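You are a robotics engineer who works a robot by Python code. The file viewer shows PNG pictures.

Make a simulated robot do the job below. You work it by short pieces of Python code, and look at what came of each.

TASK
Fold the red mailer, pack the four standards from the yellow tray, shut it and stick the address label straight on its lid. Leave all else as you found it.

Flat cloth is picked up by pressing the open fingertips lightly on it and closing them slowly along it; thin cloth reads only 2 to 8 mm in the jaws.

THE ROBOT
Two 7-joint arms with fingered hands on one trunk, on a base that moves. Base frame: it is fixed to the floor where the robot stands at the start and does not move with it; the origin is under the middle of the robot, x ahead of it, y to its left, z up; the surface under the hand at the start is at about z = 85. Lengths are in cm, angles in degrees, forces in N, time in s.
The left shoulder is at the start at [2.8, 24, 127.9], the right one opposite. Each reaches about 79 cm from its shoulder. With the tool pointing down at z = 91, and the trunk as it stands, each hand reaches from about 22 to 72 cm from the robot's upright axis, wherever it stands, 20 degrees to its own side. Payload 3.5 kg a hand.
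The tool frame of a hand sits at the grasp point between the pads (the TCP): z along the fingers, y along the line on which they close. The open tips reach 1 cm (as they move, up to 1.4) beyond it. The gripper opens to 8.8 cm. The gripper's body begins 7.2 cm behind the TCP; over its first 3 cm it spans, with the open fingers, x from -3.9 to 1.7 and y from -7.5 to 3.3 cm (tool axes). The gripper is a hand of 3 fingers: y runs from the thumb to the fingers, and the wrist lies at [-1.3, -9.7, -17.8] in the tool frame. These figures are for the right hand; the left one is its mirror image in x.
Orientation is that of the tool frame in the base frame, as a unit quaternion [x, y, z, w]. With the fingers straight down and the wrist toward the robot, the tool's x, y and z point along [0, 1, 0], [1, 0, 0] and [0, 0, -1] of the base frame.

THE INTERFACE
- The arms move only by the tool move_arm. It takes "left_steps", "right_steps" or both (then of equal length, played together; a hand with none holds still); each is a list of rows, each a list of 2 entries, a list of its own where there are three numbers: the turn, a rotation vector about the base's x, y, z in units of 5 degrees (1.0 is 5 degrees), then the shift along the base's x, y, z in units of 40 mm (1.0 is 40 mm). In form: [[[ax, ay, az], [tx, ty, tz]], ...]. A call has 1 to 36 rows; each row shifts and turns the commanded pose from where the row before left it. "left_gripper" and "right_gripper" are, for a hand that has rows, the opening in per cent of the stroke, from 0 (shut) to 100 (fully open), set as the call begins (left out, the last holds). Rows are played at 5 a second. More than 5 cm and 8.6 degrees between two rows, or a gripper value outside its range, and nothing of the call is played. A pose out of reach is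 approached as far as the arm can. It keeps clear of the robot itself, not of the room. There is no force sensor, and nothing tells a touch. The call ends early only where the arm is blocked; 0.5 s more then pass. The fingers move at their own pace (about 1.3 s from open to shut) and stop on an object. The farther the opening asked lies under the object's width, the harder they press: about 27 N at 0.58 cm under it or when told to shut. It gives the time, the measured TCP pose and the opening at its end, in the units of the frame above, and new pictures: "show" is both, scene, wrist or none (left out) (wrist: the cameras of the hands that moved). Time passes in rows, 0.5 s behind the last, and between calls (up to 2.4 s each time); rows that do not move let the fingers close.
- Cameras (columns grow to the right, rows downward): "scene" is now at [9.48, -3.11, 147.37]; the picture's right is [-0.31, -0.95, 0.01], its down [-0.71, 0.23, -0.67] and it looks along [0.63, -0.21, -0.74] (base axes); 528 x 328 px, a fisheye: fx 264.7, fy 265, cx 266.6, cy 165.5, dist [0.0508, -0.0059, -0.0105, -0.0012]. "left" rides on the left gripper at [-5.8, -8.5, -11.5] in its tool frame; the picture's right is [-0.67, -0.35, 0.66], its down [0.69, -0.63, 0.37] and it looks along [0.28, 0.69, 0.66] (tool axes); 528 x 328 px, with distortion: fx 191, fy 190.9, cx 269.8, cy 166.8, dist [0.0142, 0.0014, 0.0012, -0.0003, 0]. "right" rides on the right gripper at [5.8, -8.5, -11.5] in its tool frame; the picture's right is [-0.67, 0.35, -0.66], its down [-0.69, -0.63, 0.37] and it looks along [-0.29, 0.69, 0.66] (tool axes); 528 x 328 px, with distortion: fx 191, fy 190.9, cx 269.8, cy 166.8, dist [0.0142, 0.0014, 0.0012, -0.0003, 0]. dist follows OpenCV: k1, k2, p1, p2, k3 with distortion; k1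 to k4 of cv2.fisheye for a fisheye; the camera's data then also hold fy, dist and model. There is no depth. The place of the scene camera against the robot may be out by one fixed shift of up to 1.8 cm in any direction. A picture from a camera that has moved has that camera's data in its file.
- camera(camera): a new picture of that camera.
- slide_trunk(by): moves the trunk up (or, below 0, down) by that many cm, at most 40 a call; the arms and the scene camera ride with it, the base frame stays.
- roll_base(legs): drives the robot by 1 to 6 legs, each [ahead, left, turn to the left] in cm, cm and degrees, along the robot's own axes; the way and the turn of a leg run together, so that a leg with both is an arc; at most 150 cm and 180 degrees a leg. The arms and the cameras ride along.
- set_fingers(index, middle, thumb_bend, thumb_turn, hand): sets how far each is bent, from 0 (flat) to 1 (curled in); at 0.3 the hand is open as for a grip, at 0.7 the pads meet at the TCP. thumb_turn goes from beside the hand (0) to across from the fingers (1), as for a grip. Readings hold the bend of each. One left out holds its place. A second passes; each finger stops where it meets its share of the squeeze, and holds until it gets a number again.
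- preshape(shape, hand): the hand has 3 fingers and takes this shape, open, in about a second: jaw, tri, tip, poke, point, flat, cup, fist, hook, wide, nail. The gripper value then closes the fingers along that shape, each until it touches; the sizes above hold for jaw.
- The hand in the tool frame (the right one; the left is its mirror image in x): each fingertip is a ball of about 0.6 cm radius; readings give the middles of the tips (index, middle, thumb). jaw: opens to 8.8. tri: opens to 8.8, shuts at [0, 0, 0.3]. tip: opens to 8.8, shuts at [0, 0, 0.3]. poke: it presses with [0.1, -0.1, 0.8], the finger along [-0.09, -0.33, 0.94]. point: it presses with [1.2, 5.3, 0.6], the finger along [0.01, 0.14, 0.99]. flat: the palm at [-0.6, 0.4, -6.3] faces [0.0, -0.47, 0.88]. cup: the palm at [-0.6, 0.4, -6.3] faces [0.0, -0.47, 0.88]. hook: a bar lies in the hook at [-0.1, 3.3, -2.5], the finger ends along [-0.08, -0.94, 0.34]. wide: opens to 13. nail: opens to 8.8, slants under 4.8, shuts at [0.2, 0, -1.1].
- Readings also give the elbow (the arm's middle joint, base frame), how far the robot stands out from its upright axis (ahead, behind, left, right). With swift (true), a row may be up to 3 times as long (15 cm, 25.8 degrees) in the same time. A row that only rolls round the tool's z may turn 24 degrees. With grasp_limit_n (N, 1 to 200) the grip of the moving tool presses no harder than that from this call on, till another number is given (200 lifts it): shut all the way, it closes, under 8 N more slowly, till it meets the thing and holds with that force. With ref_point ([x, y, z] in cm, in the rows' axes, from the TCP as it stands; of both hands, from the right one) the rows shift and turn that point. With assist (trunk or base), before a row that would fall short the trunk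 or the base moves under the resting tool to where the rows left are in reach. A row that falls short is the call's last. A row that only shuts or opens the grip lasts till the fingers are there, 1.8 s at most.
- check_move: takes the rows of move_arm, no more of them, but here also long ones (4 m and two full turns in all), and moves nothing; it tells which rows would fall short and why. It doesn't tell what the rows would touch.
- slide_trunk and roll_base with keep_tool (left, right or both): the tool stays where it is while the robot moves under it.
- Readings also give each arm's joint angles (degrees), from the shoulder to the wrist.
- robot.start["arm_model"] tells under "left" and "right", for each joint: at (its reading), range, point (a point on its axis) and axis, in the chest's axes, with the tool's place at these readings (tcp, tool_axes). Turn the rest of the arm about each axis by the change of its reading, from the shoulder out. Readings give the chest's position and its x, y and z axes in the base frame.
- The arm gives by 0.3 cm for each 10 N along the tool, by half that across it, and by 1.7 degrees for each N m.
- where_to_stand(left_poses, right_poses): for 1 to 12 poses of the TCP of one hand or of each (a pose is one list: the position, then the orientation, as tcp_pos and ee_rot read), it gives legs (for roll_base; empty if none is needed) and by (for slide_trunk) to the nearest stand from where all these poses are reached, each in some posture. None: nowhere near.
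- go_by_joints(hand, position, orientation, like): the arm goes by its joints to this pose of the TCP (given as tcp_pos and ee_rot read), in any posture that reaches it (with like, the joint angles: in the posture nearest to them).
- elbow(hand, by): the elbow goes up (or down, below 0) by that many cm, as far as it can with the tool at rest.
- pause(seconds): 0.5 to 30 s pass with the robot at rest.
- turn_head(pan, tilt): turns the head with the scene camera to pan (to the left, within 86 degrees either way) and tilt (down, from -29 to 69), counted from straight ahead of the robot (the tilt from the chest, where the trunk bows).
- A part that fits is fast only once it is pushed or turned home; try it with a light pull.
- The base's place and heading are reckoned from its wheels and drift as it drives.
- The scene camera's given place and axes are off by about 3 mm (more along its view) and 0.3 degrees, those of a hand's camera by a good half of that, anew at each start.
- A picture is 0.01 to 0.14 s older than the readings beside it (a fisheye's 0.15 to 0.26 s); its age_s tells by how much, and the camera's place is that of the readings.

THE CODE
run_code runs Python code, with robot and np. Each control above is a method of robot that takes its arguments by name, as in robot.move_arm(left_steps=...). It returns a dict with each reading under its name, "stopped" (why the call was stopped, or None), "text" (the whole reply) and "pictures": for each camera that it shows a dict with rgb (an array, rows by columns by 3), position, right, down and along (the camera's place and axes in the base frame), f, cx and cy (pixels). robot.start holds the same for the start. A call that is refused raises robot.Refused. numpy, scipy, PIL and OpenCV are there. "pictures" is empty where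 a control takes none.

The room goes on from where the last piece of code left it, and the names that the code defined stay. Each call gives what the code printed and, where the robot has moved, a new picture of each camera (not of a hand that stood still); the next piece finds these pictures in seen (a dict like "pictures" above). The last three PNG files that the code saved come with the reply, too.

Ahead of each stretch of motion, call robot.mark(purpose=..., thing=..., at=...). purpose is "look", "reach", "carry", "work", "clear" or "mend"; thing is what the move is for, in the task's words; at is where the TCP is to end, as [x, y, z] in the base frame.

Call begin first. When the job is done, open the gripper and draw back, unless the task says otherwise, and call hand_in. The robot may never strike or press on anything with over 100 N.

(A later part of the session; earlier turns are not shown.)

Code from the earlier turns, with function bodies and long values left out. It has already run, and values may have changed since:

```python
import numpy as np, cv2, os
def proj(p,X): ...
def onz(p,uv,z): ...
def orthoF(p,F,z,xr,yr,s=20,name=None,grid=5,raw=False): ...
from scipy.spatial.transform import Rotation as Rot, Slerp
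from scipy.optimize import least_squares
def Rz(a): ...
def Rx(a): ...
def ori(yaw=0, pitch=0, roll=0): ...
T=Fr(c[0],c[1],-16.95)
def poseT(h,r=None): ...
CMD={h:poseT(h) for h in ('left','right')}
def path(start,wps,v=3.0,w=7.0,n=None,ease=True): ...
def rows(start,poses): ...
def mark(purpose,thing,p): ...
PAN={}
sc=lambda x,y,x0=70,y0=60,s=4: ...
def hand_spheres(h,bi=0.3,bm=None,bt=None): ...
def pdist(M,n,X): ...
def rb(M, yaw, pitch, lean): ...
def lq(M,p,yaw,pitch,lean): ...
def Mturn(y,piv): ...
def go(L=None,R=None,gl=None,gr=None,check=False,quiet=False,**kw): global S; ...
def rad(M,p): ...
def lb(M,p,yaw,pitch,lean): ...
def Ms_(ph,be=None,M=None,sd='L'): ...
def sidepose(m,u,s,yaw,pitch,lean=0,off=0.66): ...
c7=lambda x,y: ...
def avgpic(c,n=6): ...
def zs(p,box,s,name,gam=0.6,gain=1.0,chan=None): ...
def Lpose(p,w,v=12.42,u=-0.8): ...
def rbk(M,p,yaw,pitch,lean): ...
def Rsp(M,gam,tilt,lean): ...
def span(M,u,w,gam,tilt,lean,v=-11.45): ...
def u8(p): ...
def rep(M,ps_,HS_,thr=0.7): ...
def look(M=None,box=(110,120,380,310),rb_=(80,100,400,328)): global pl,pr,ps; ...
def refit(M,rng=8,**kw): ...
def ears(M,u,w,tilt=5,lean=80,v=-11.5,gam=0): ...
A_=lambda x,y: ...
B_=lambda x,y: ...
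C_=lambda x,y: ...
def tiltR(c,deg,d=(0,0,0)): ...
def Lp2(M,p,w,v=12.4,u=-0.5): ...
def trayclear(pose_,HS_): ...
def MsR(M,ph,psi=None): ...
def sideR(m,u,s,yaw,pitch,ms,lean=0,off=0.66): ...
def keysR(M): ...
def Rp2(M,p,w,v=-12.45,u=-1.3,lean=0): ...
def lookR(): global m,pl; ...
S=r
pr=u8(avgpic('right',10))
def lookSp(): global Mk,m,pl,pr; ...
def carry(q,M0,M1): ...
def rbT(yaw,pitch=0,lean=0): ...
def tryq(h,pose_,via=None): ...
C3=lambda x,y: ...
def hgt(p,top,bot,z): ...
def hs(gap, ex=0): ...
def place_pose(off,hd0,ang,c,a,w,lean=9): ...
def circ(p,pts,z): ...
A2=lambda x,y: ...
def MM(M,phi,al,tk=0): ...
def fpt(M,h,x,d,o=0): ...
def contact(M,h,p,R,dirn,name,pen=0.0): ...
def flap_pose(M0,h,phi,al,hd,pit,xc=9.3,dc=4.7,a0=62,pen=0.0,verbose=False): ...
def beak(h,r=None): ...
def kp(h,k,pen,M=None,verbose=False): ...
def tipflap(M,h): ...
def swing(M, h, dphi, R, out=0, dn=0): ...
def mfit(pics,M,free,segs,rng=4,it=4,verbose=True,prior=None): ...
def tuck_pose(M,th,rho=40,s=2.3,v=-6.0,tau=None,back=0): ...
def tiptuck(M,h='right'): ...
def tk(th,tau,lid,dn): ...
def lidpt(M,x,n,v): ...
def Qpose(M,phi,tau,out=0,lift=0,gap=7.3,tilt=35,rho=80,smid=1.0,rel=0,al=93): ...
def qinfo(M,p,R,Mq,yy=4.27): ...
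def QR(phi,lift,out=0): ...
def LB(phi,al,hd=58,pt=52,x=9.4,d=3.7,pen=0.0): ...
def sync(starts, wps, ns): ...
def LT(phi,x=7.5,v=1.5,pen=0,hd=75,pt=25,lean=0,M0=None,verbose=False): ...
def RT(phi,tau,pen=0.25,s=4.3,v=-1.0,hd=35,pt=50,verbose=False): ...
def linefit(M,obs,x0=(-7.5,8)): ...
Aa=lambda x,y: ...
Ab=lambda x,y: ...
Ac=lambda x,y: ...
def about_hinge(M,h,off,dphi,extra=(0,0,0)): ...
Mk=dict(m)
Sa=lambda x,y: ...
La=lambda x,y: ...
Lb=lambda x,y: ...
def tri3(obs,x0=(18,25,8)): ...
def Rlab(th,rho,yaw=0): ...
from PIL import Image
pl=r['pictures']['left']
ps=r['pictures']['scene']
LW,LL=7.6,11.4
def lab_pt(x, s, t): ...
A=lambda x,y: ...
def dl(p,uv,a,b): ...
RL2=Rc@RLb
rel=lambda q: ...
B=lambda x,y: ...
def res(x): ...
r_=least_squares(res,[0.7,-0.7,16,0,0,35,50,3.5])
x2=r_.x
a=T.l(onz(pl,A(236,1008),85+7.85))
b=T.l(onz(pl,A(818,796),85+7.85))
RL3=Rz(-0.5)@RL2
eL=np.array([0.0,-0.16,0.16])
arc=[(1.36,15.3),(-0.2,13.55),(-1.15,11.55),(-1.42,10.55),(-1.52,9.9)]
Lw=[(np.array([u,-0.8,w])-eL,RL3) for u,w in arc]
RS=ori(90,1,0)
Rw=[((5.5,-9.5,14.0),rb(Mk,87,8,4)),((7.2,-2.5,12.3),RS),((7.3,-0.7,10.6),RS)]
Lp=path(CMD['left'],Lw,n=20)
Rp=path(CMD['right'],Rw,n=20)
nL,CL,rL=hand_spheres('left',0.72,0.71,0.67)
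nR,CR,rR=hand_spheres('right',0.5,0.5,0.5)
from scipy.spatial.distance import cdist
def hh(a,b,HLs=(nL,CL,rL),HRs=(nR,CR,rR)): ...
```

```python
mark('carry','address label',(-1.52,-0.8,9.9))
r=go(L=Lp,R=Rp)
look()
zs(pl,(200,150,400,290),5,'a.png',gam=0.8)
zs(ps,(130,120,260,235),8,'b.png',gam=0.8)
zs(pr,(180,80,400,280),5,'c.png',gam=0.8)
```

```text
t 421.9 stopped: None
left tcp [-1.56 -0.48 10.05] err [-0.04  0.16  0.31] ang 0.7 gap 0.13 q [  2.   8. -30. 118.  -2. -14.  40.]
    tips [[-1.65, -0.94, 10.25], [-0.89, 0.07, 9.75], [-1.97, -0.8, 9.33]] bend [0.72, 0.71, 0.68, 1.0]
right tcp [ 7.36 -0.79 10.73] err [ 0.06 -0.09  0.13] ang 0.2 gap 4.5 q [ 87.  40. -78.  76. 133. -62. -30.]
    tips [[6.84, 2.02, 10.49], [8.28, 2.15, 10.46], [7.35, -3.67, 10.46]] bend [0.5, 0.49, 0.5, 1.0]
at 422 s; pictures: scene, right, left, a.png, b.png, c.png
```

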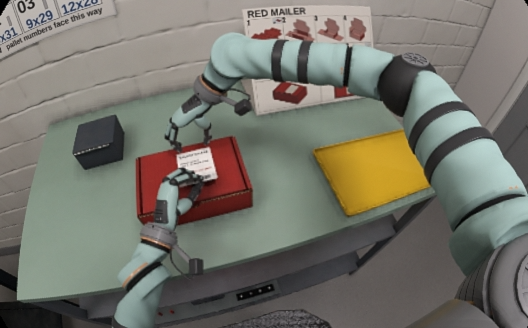

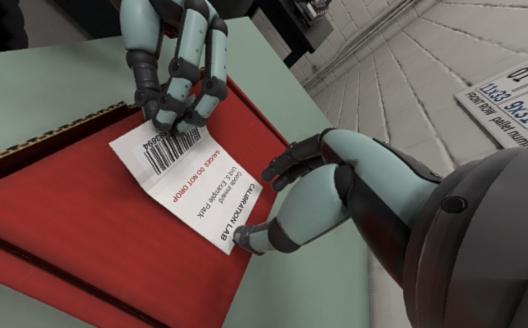

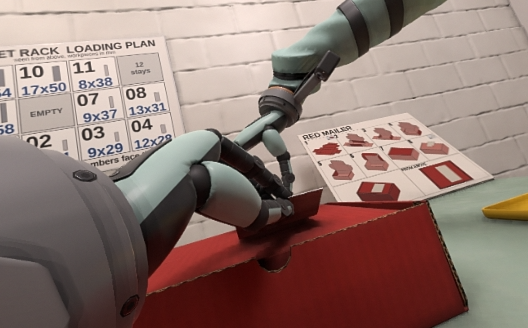

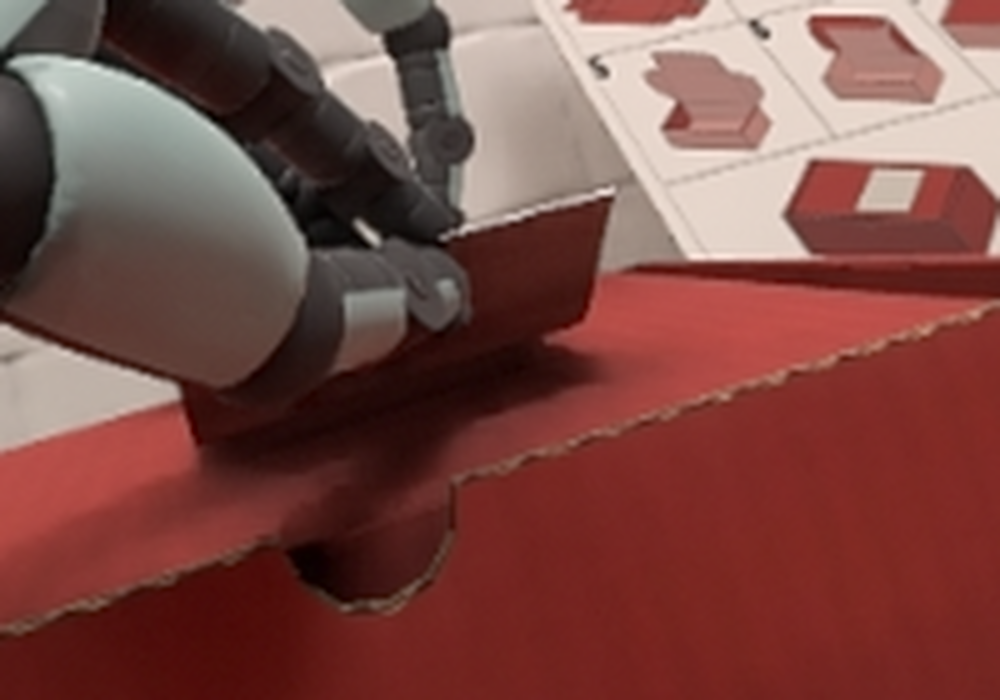

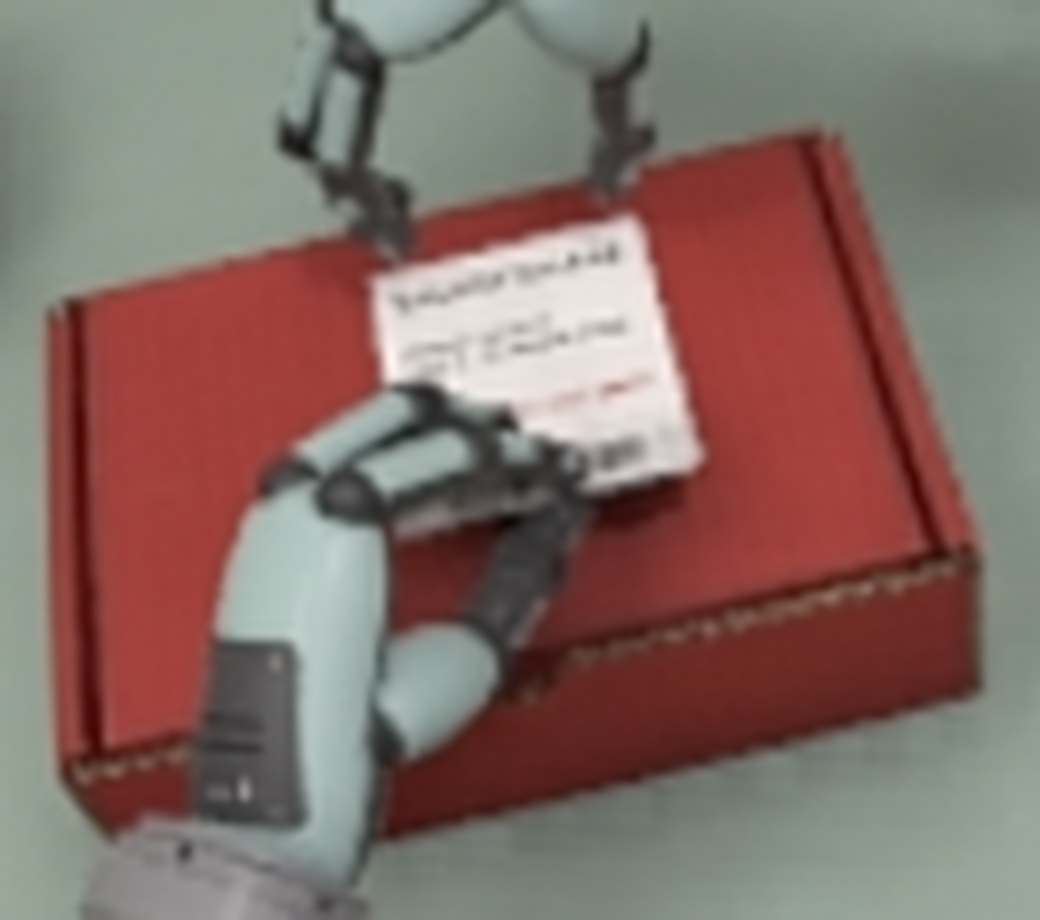

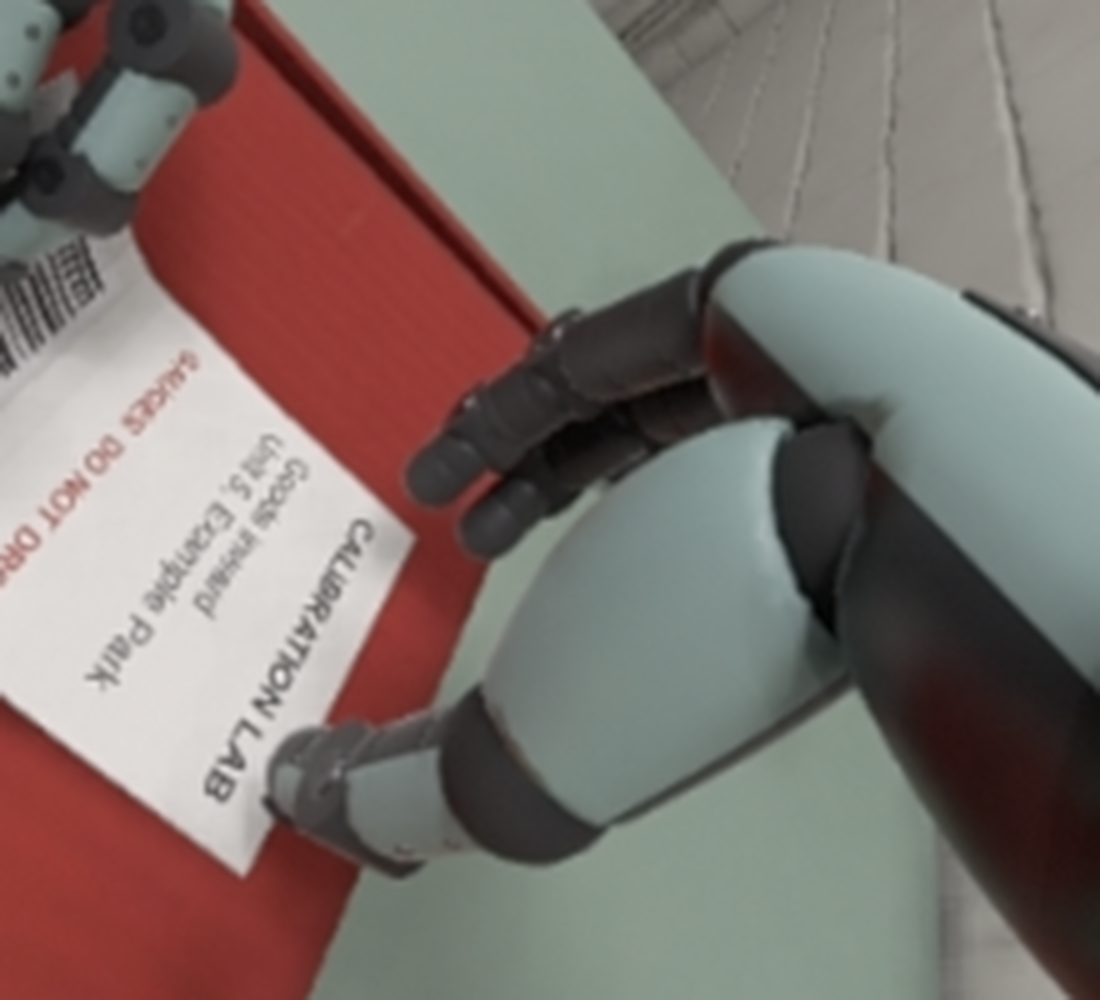

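```python
def ang_u(a,b): return round(float(np.degrees(np.arctan2(b[1]-a[1],b[0]-a[0]))),1)
def ang_v(a,b): return round(float(np.degrees(np.arctan2(b[0]-a[0],a[1]-b[1]))),1)
Cc=lambda x,y,w=7.25:T.l(onz(pr,sc(x,y,180,80,5),85+w))
FLc,FRc=Cc(416,540),Cc(243,877); Lm=Cc(200,335); Rm=Cc(0,692)
print('far corners',FLc.round(2),FRc.round(2),'width',np.linalg.norm(FLc-FRc).round(2))
print('far edge',ang_v(FLc,FRc),'left edge',ang_u(Lm,FLc),'right edge',ang_u(Rm,FRc),Lm.round(2),Rm.round(2))
a,b=Cc(487,570,7.45),Cc(308,1000,7.45); print('box rear',a.round(2),b.round(2),ang_v(a,b))
a,b=Cc(262,0,7.45),Cc(548,318,7.45); print('box left outer',a.round(2),b.round(2),ang_u(a,b))
Cs=lambda x,y,w=7.25:T.l(onz(ps,sc(x,y,130,120,8),85+w))
a,b=Cs(368,277),Cs(638,213); print('scene far edge',a.round(2),b.round(2),ang_v(a,b))
a,b=Cs(60,312,7.45),Cs(828,126,7.45); print('scene rear edge',a.round(2),b.round(2),ang_v(a,b))
orthoF(pr,T,85+7.25,(-7,13),(-13,15),36,'a.png')
orthoF(ps,T,85+7.25,(-7,13),(-13,15),36,'b.png')
```

```text
far corners [8.38 3.58 7.25] [ 8.4  -4.06  7.25] width 7.64
far edge 0.1 left edge 0.5 right edge -0.1 [2.14 3.53 7.25] [ 3.58 -4.05  7.25]
box rear [10.2   4.23  7.45] [10.28 -4.99  7.45] 0.5
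box left outer [-2.38 12.79  7.45] [ 8.77 12.92  7.45] 0.6
scene far edge [8.67 3.61 7.25] [ 8.79 -4.2   7.25] 0.9
scene rear edge [ 9.88 12.61  7.45] [ 10.37 -10.09   7.45] 1.2
at 422 s; pictures: a.png, b.png
```

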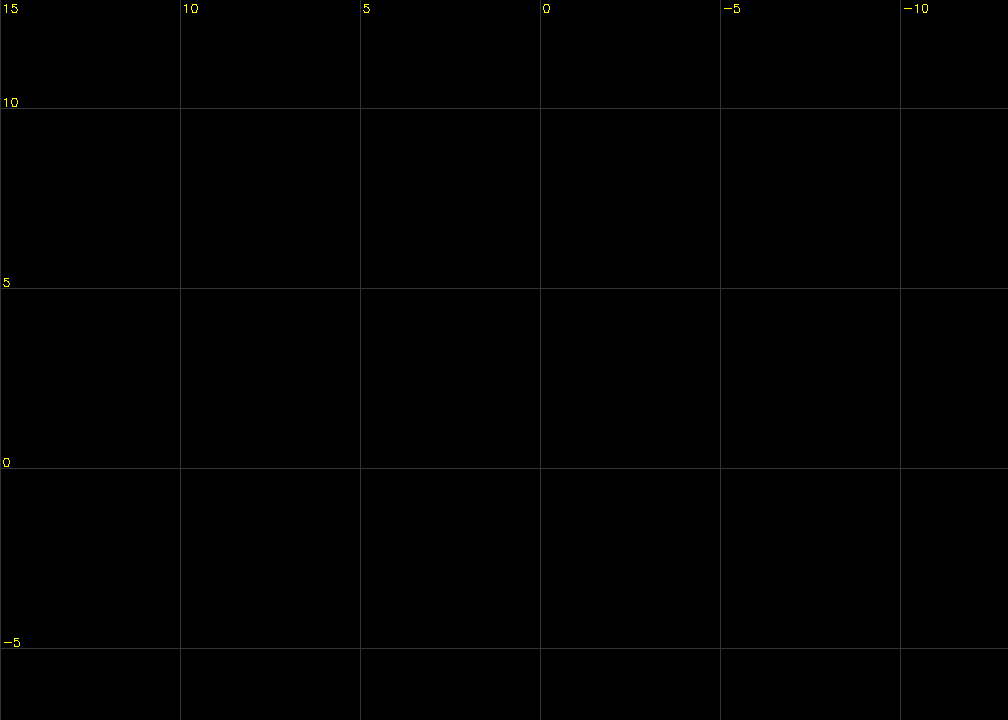

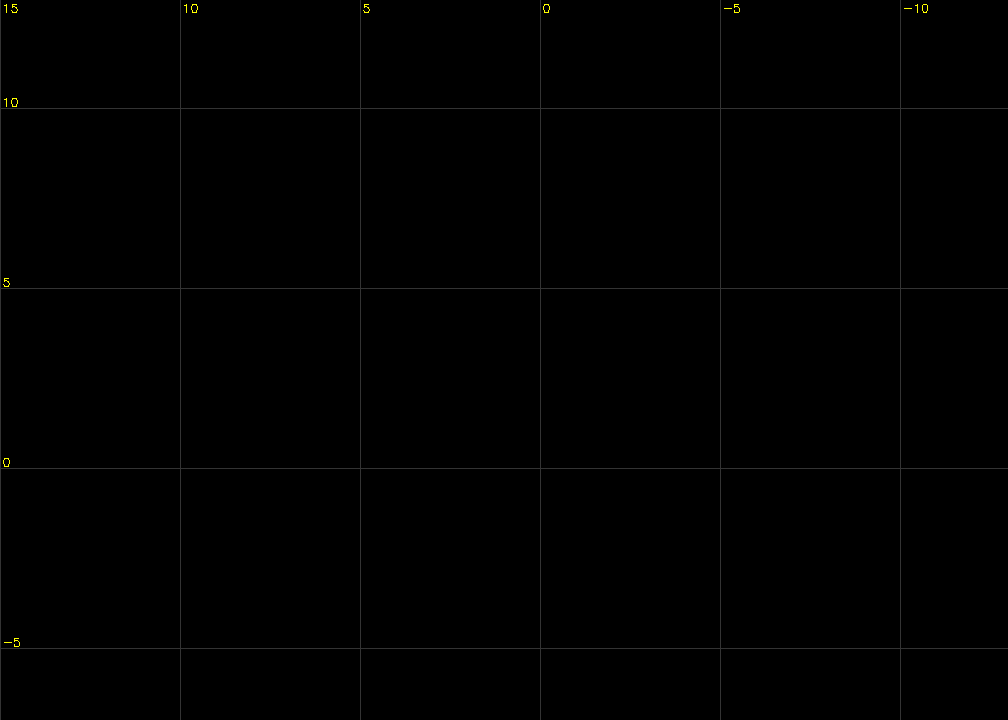

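```python
mark('work','address label',(7.0,-0.3,8.1))
r=go(R=path(CMD['right'],[((7.0,-0.25,8.7),RS),((6.95,-0.22,7.7),RS)],v=0.5))
look()
zs(pr,(130,60,350,260),5,'c.png',gam=0.8)
zs(pl,(200,150,400,290),5,'a.png',gam=0.8)
```

```text
t 423.4 stopped: None
left tcp [-1.7  -0.55 10.02] err [-0.18  0.09  0.28] ang 0.5 gap 0.14 q [  2.   8. -30. 118.  -2. -14.  40.]
    tips [[-1.8, -1.01, 10.22], [-0.91, -0.03, 9.77], [-2.07, -0.72, 9.26]] bend [0.72, 0.71, 0.68, 1.0]
right tcp [ 6.89 -0.11  8.34] err [-0.06  0.11  0.64] ang 0.1 gap 4.54 q [ 84.  38. -78.  76. 131. -60. -31.]
    tips [[6.38, 2.7, 8.09], [7.86, 2.62, 8.05], [6.94, -3.12, 8.15]] bend [0.5, 0.5, 0.5, 1.0]
at 423 s; pictures: scene, right, c.png, a.png
```

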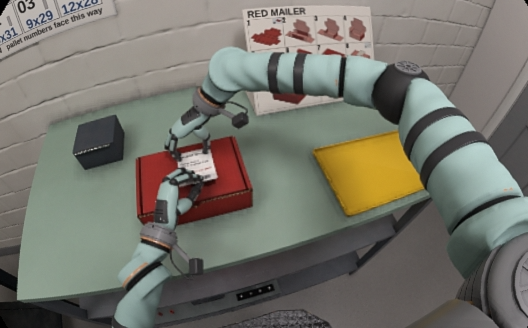

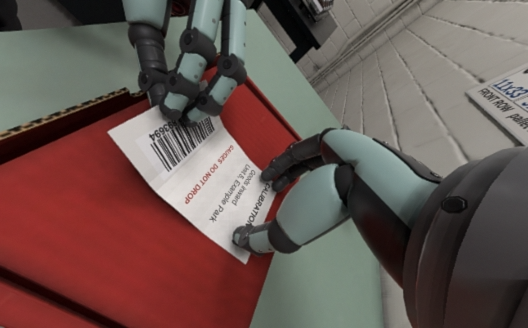

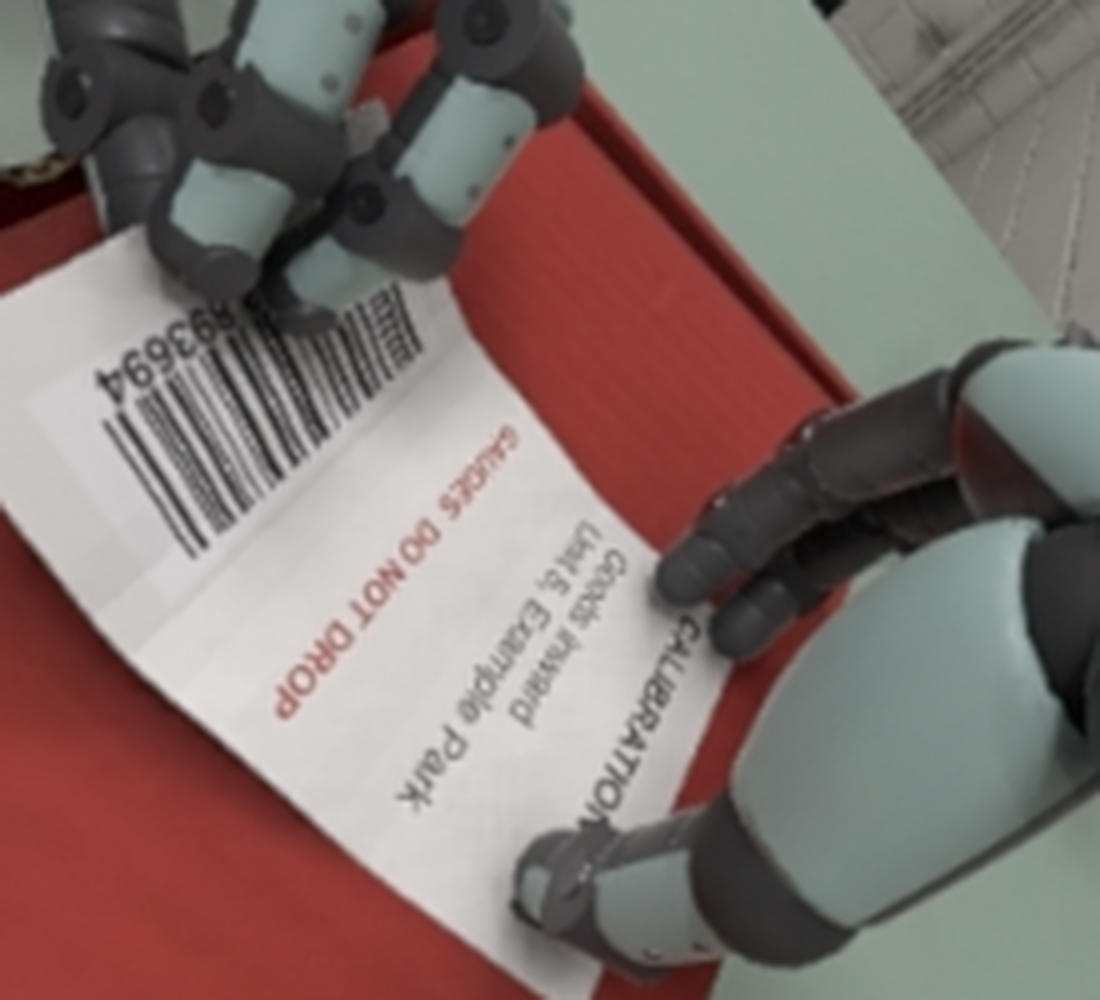

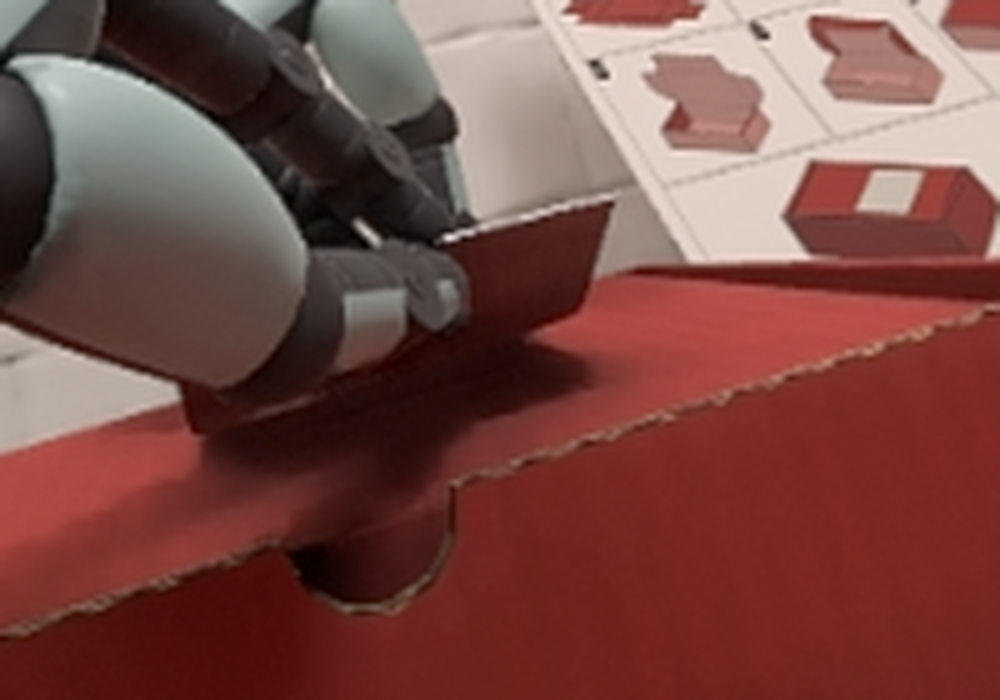

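```python
mark('clear','address label',(-4.6,0,10.6))
p0=CMD['left'][0]
Lp=[(p0+[0,0,0.05],RL3),(p0+[-0.05,0,0.1],RL3)]+path((p0+[-0.05,0,0.1],RL3),[(p0+[-1.2,0.1,0.25],RL3),(p0+[-3.0,0.6,0.7],RL3)],v=0.6)
r=go(L=Lp,gl=15,grasp_limit_n=200)
look()
zs(pr,(80,40,320,270),4,'c.png',gam=0.8)
zs(pl,(200,150,400,290),5,'a.png',gam=0.8)
```

```text
t 426.9 stopped: None
left tcp [-4.56 -0.03 10.81] err [-0.04  0.01  0.37] ang 0.6 gap 1.47 q [ -3.   8. -32. 123.  -3. -15.  39.]
    tips [[-3.93, -0.48, 11.84], [-3.11, 0.56, 11.26], [-5.24, -0.29, 9.77]] bend [0.65, 0.64, 0.63, 1.0]
right tcp [ 6.98 -0.07  8.21] err [0.03 0.15 0.51] ang 0.3 gap 4.5 q [ 84.  38. -79.  76. 131. -60. -31.]
    tips [[6.48, 2.75, 7.96], [7.9, 2.87, 7.99], [6.96, -2.9, 7.96]] bend [0.5, 0.49, 0.5, 1.0]
at 427 s; pictures: scene, left, c.png, a.png
```

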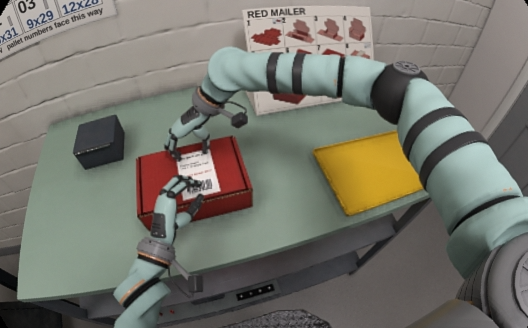

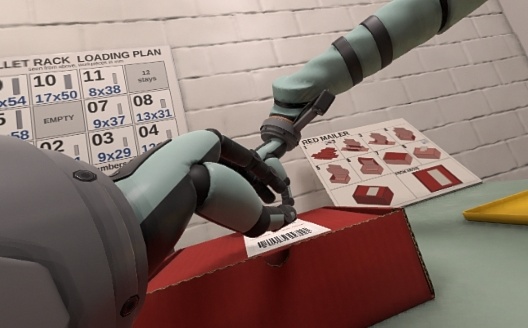

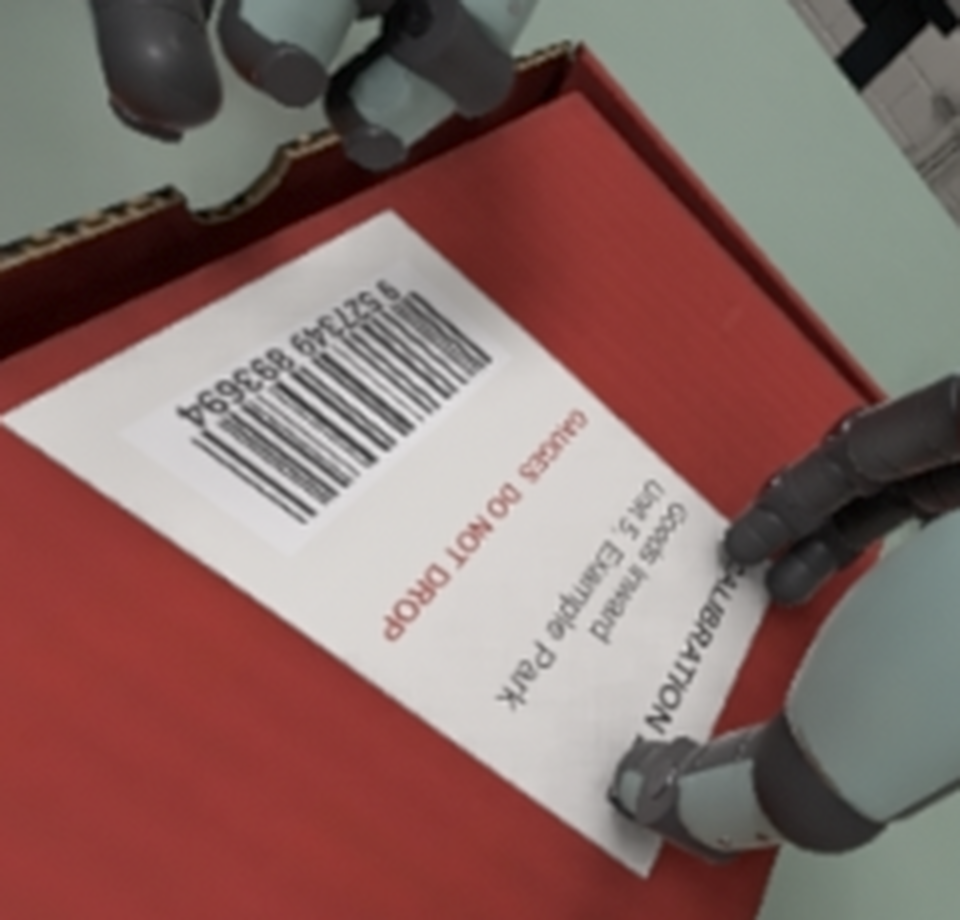

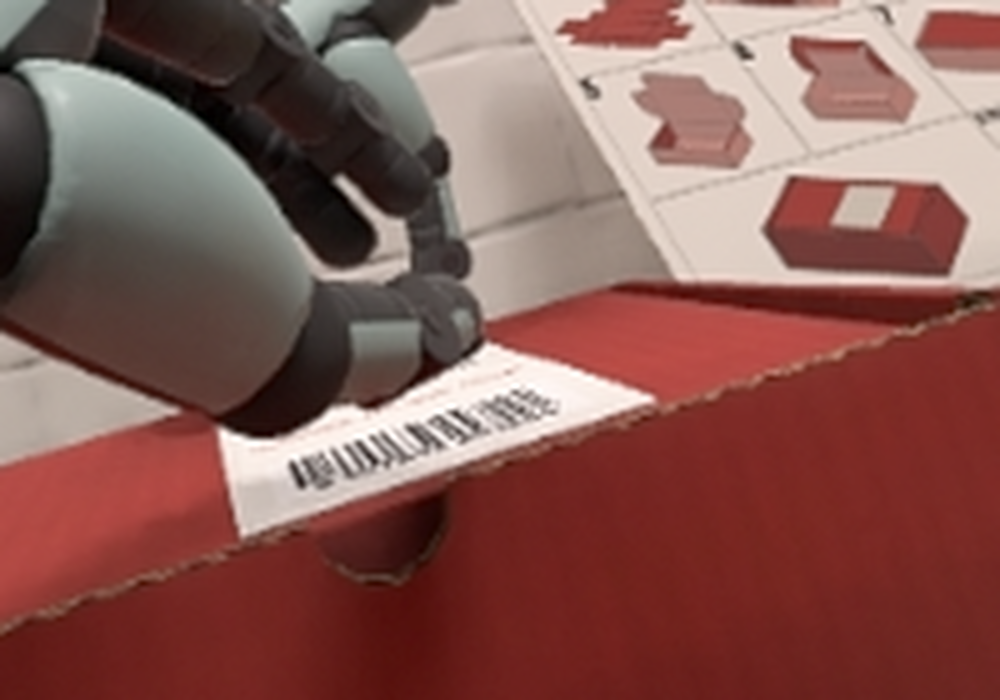

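```python
zs(ps,(165,140,240,215),12,'a.png',gam=0.9)
zs(pr,(0,40,260,240),4,'b.png',gam=0.7)
Cc=lambda x,y,w=7.25:T.l(onz(pr,sc(x,y,80,40,4),85+w))
for w in (7.3,7.0,6.7,6.4):
    a,b=Cc(390,208,w),Cc(0,415,w); print(w,a.round(2),b.round(2),np.linalg.norm(a-b).round(2),'lid FL corner',Cc(578,93,w).round(2))
print(Cc(648,880,7.3).round(2), 'rim corner',Cc(580,43,7.5).round(2))
print({k:PAN[k]['poly'][:,:2].round(1).tolist() for k in ('lid','tuck','flL') if k in PAN})
```

```text
7.3 [-3.43  3.17  7.3 ] [-3.34 -4.2   7.3 ] 7.37 lid FL corner [-3.81 11.06  7.3 ]
7.0 [-3.54  3.46  7.  ] [-3.44 -4.09  7.  ] 7.55 lid FL corner [-3.94 11.54  7.  ]
6.7 [-3.65  3.75  6.7 ] [-3.55 -3.99  6.7 ] 7.73 lid FL corner [-4.06 12.02  6.7 ]
6.4 [-3.76  4.04  6.4 ] [-3.66 -3.88  6.4 ] 7.91 lid FL corner [-4.18 12.5   6.4 ]
[ 8.01 -4.    7.3 ] rim corner [-4.84 12.5   7.5 ]
{'lid': [[14.6, -10.4], [29.2, -10.4], [29.2, 10.4], [14.6, 10.4]], 'tuck': [[29.2, -9.9], [34.1, -9.9], [35.1, -9.4], [35.6, -8.4], [35.6, 8.4], [35.1, 9.4], [34.1, 9.9], [29.2, 9.9]], 'flL': [[14.8, 10.4], [15.1, 11.6], [16.0, 13.0], [17.7, 14.7], [21.0, 16.6], [26.2, 16.6], [28.5, 10.4]]}
at 427 s; pictures: a.png, b.png
```

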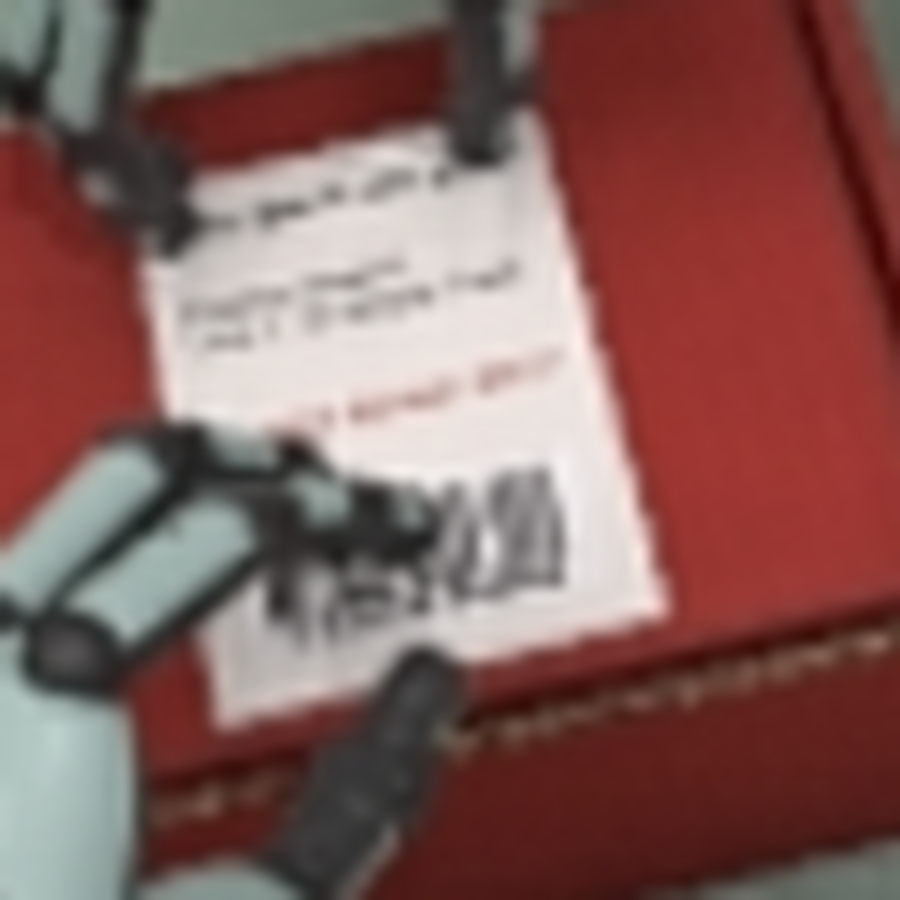

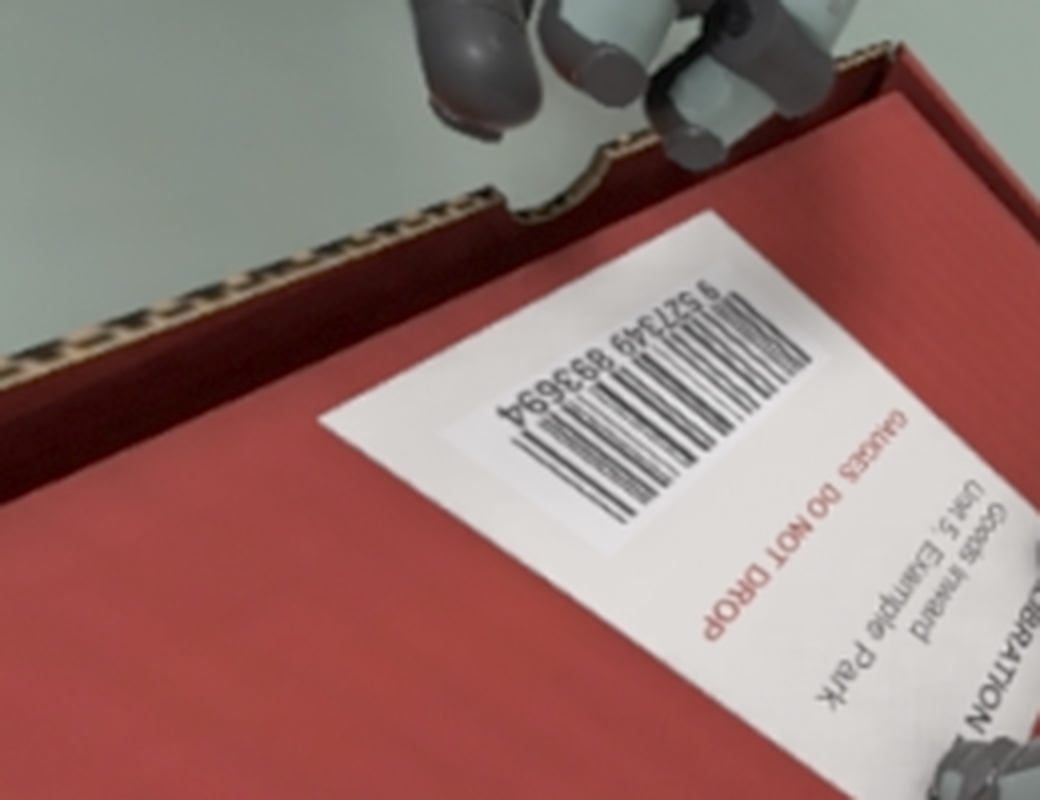

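```python
nL,CL,rL=hand_spheres('left',0.64,0.64,0.63)
lo=np.array([2.6-7.6,1.3-11.6,0]); hi=np.array([2.6+7.6,1.3+11.6,7.5])
for yaw,pit in ((-45,2),(-55,2),(-35,2)):
    RH=ori(yaw,pit,0)
    Lw=[((-4.3,2.2,11.8),Slerp([0,1],Rot.from_matrix([RL3,RH]))(0.2).as_matrix()),((-0.5,8.3,12.0),Slerp([0,1],Rot.from_matrix([RL3,RH]))(0.75).as_matrix()),((2.0,9.6,10.2),RH),((2.2,9.6,8.7),RH)]
    Lp=path(CMD['left'],Lw,v=1.6,w=5)
    print(yaw,pit); go(L=Lp,check=True)
    print(' hand-hand on the way',min(hh(a,CMD['right'],(nL,CL,rL)) for a in Lp),' during stroke',[hh((np.array([2.2,9.6,8.0]),RH),(np.array([u,-0.2,8.0]),RS),(nL,CL,rL)) for u in (7,4,2,0,-2.4)])
    dd=[]
    for a in Lp[:-2]:
        P=a[0]+[0,0,0.2]+CL@a[1].T; dd.append((np.linalg.norm(np.maximum(0,np.maximum(lo-P,P-hi)),axis=1)-rL).min())
    print(' box clearance',np.round(dd,1),'tips',(np.array([2.2,9.6,8.0])+np.array(S['left_fingertips'])@RH.T).round(1).tolist())
orthoF(ps,T,7.15,(-7,13),(-13,15),36,'b.png')
```

```text
-45 2
left 17 rows; max step 1.2 cm 5.8 deg
every row is in reach
left fingertips at the last pose, as now bent (base frame): [[58.0, -24.9, 93.7], [59.2, -24.3, 93.7], [57.1, -22.5, 93.7]]
 hand-hand on the way (3.9, 'middleP', 'middleP')  during stroke [(3.9, 'middleP', 'middleP'), (2.8, 'indexP', 'middleP'), (2.3, 'indexP', 'middleP'), (2.9, 'indexP', 'middleP'), (4.4, 'indexP', 'middleP')]
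 box clearance [1.7 2.  2.4 2.7 2.8 2.9 3.  3.1 3.2 3.3 3.4 3.4 3.  2.6 2.1] tips [[2.7, 8.4, 7.8], [3.8, 9.4, 7.7], [1.3, 10.4, 7.8]]
-55 2
left 18 rows; max step 1.1 cm 5.7 deg
every row is in reach
left fingertips at the last pose, as now bent (base frame): [[57.7, -24.9, 93.7], [59.1, -24.5, 93.7], [57.4, -22.4, 93.7]]
 hand-hand on the way (3.7, 'middleP', 'middleP')  during stroke [(3.7, 'middleP', 'middleP'), (2.5, 'middleP', 'middleP'), (2.2, 'indexP', 'middleP'), (2.6, 'indexP', 'middleP'), (4.1, 'indexP', 'middleP')]
 box clearance [1.6 2.  2.4 2.6 2.7 2.8 2.9 3.  3.1 3.2 3.3 3.4 3.3 3.  2.6 2.1] tips [[2.5, 8.4, 7.8], [3.7, 9.1, 7.7], [1.4, 10.6, 7.8]]
-35 2
left 17 rows; max step 1.2 cm 5.6 deg
every row is in reach
left fingertips at the last pose, as now bent (base frame): [[58.2, -24.9, 93.7], [59.3, -24.0, 93.7], [57.0, -22.6, 93.7]]
 hand-hand on the way (4.2, 'middleP', 'middleP')  during stroke [(4.2, 'indexP', 'indexP'), (2.8, 'indexP', 'middleP'), (2.5, 'indexP', 'middleP'), (3.2, 'indexP', 'middleP'), (4.8, 'indexP', 'middleP')]
 box clearance [1.7 2.1 2.4 2.7 2.8 2.9 3.  3.1 3.2 3.3 3.4 3.3 3.  2.6 2.1] tips [[2.9, 8.5, 7.8], [3.8, 9.7, 7.7], [1.1, 10.2, 7.8]]
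at 427 s; pictures: scene, b.png
```

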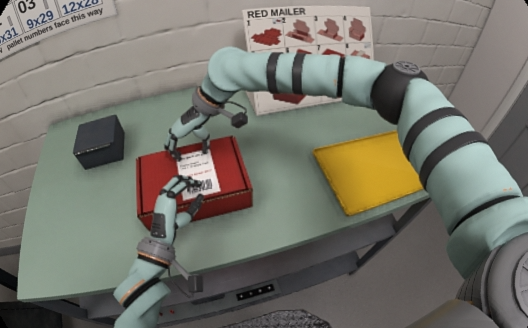

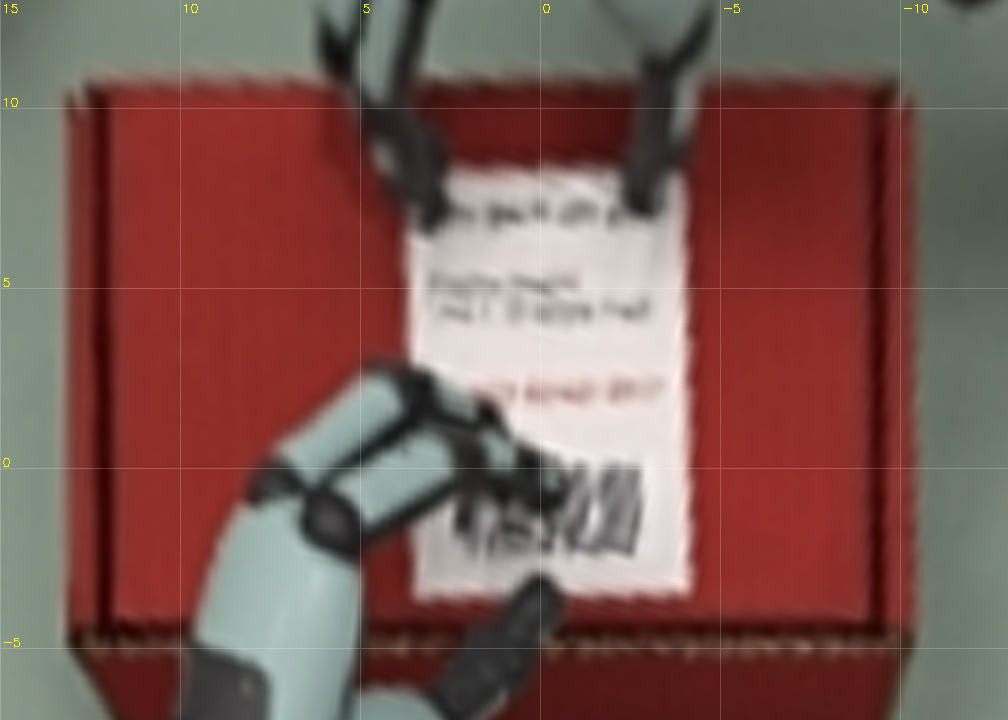

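```python
look()
Image.fromarray(pr['rgb']).resize((1056,656),Image.LANCZOS).save('a.png')
orthoF(pr,T,7.3,(-7,13),(-13,15),36,'b.png')
print(poseT('right',S)[0], T.l(pr['position']))
for nm,uv in (('far right corner after tack',(247,264)),('rear edge after tack',(248,327)),('rear edge after tack',(272,255))):
    print(nm,T.l(onz(pr,uv,85+7.3)).round(2))
```

```text
[ 6.98 -0.07  8.21] [ 1.12 -8.66 19.6 ]
far right corner after tack [ 8.54 -4.01  7.3 ]
rear edge after tack [10.36 -6.91  7.3 ]
rear edge after tack [10.33 -2.32  7.3 ]
at 427 s; pictures: a.png, b.png
```

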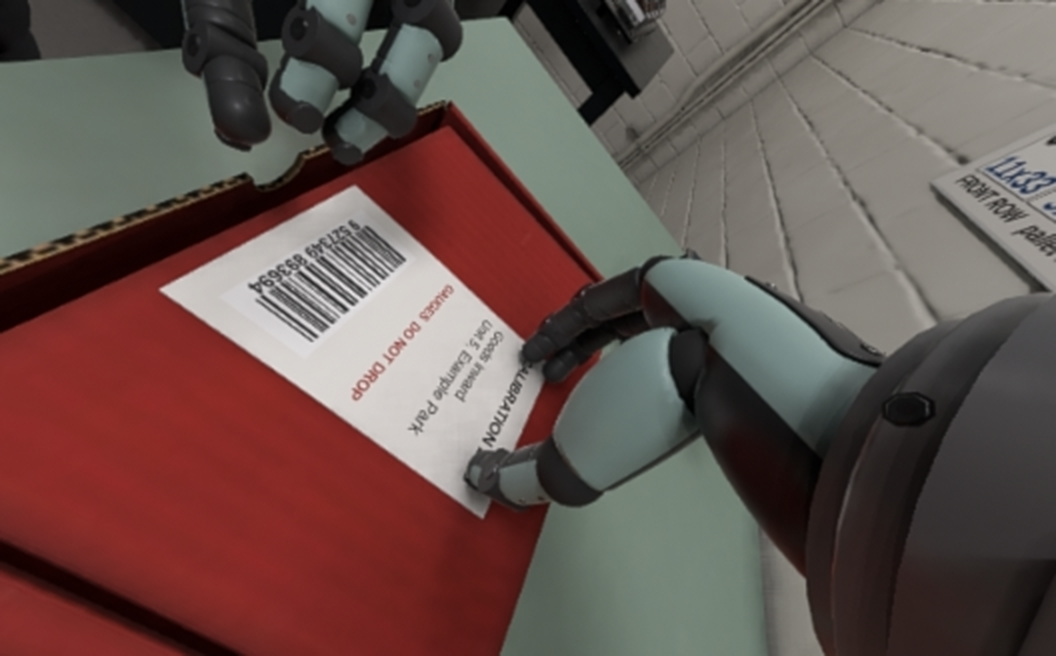

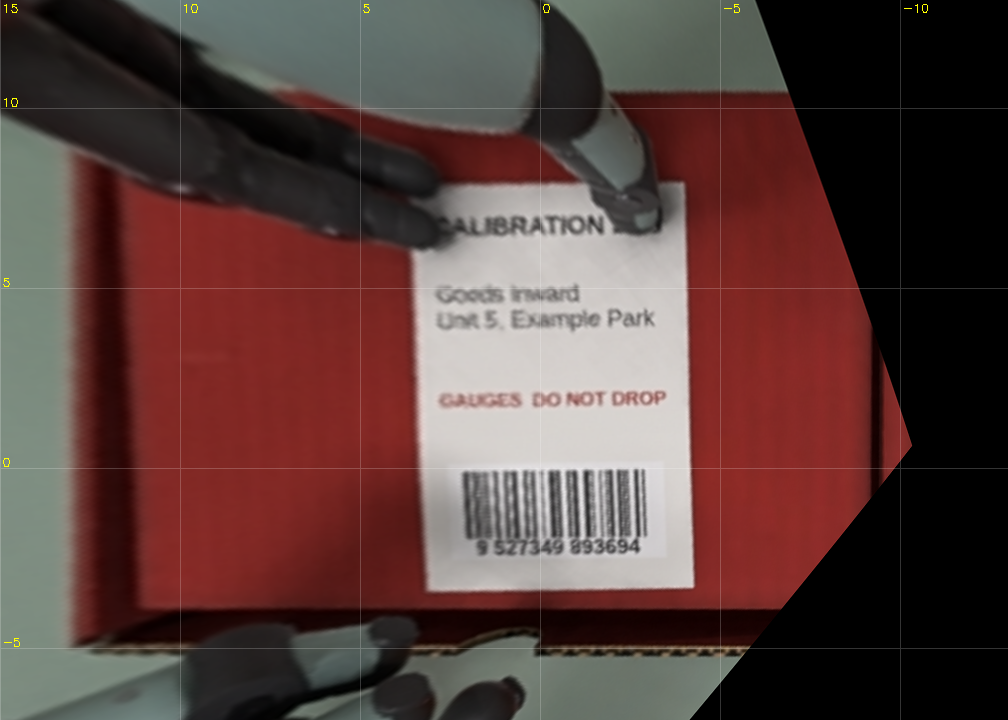

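```python
RH=ori(-40,2,0)
sl=Slerp([0,1],Rot.from_matrix([RL3,RH]))
Lw=[((-4.3,2.2,11.8),sl(0.2).as_matrix()),((-0.5,8.1,12.0),sl(0.75).as_matrix()),((2.0,9.3,10.2),RH),((2.2,9.3,8.6),RH)]
Lp=path(CMD['left'],Lw,v=1.6,w=5)
Lp+= [(np.array([2.2,9.3,w]),RH) for w in (8.1,7.75,7.5)]
mark('reach','red mailer',(2.2,9.3,8.1))
r=go(L=Lp)
mark('work','address label',(7.9,-0.1,8.2))
p0=CMD['right'][0]
r=go(R=path(CMD['right'],[(p0+[0.95,0,0.03],RS)],n=5))
look()
orthoF(pr,T,7.3,(-7,13),(-13,15),36,'b.png')
orthoF(ps,T,7.15,(-7,13),(-13,15),36,'a.png')
```

```text
t 431.1 stopped: None
left tcp [2.11 9.46 8.08] err [-0.09  0.16  0.58] ang 0.5 gap 1.53 q [ 47.  42. -37. 114.  74. -89.  48.]
    tips [[2.72, 8.35, 7.85], [3.72, 9.4, 7.81], [1.09, 10.27, 7.81]] bend [0.65, 0.65, 0.63, 1.0]
right tcp [ 6.95 -0.04  8.21] err [0.   0.18 0.51] ang 0.4 gap 4.55 q [ 85.  38. -79.  76. 130. -60. -30.]
    tips [[6.44, 2.77, 7.94], [8.0, 2.88, 7.92], [7.11, -2.92, 7.96]] bend [0.5, 0.49, 0.49, 1.0]
t 432.6 stopped: None
left tcp [2.12 9.35 8.03] err [-0.08  0.05  0.53] ang 0.4 gap 1.37 q [ 47.  42. -37. 114.  74. -89.  48.]
    tips [[2.75, 8.16, 7.78], [3.73, 9.28, 7.77], [1.27, 10.05, 7.8]] bend [0.64, 0.65, 0.64, 1.0]
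right tcp [ 7.73 -0.09  8.38] err [-0.17  0.13  0.65] ang 0.4 gap 4.6 q [ 85.  37. -78.  73. 132. -61. -32.]
    tips [[7.22, 2.73, 8.11], [8.66, 2.82, 8.17], [7.39, -3.07, 7.95]] bend [0.5, 0.49, 0.47, 0.98]
at 433 s; pictures: scene, right, left, b.png, a.png
```

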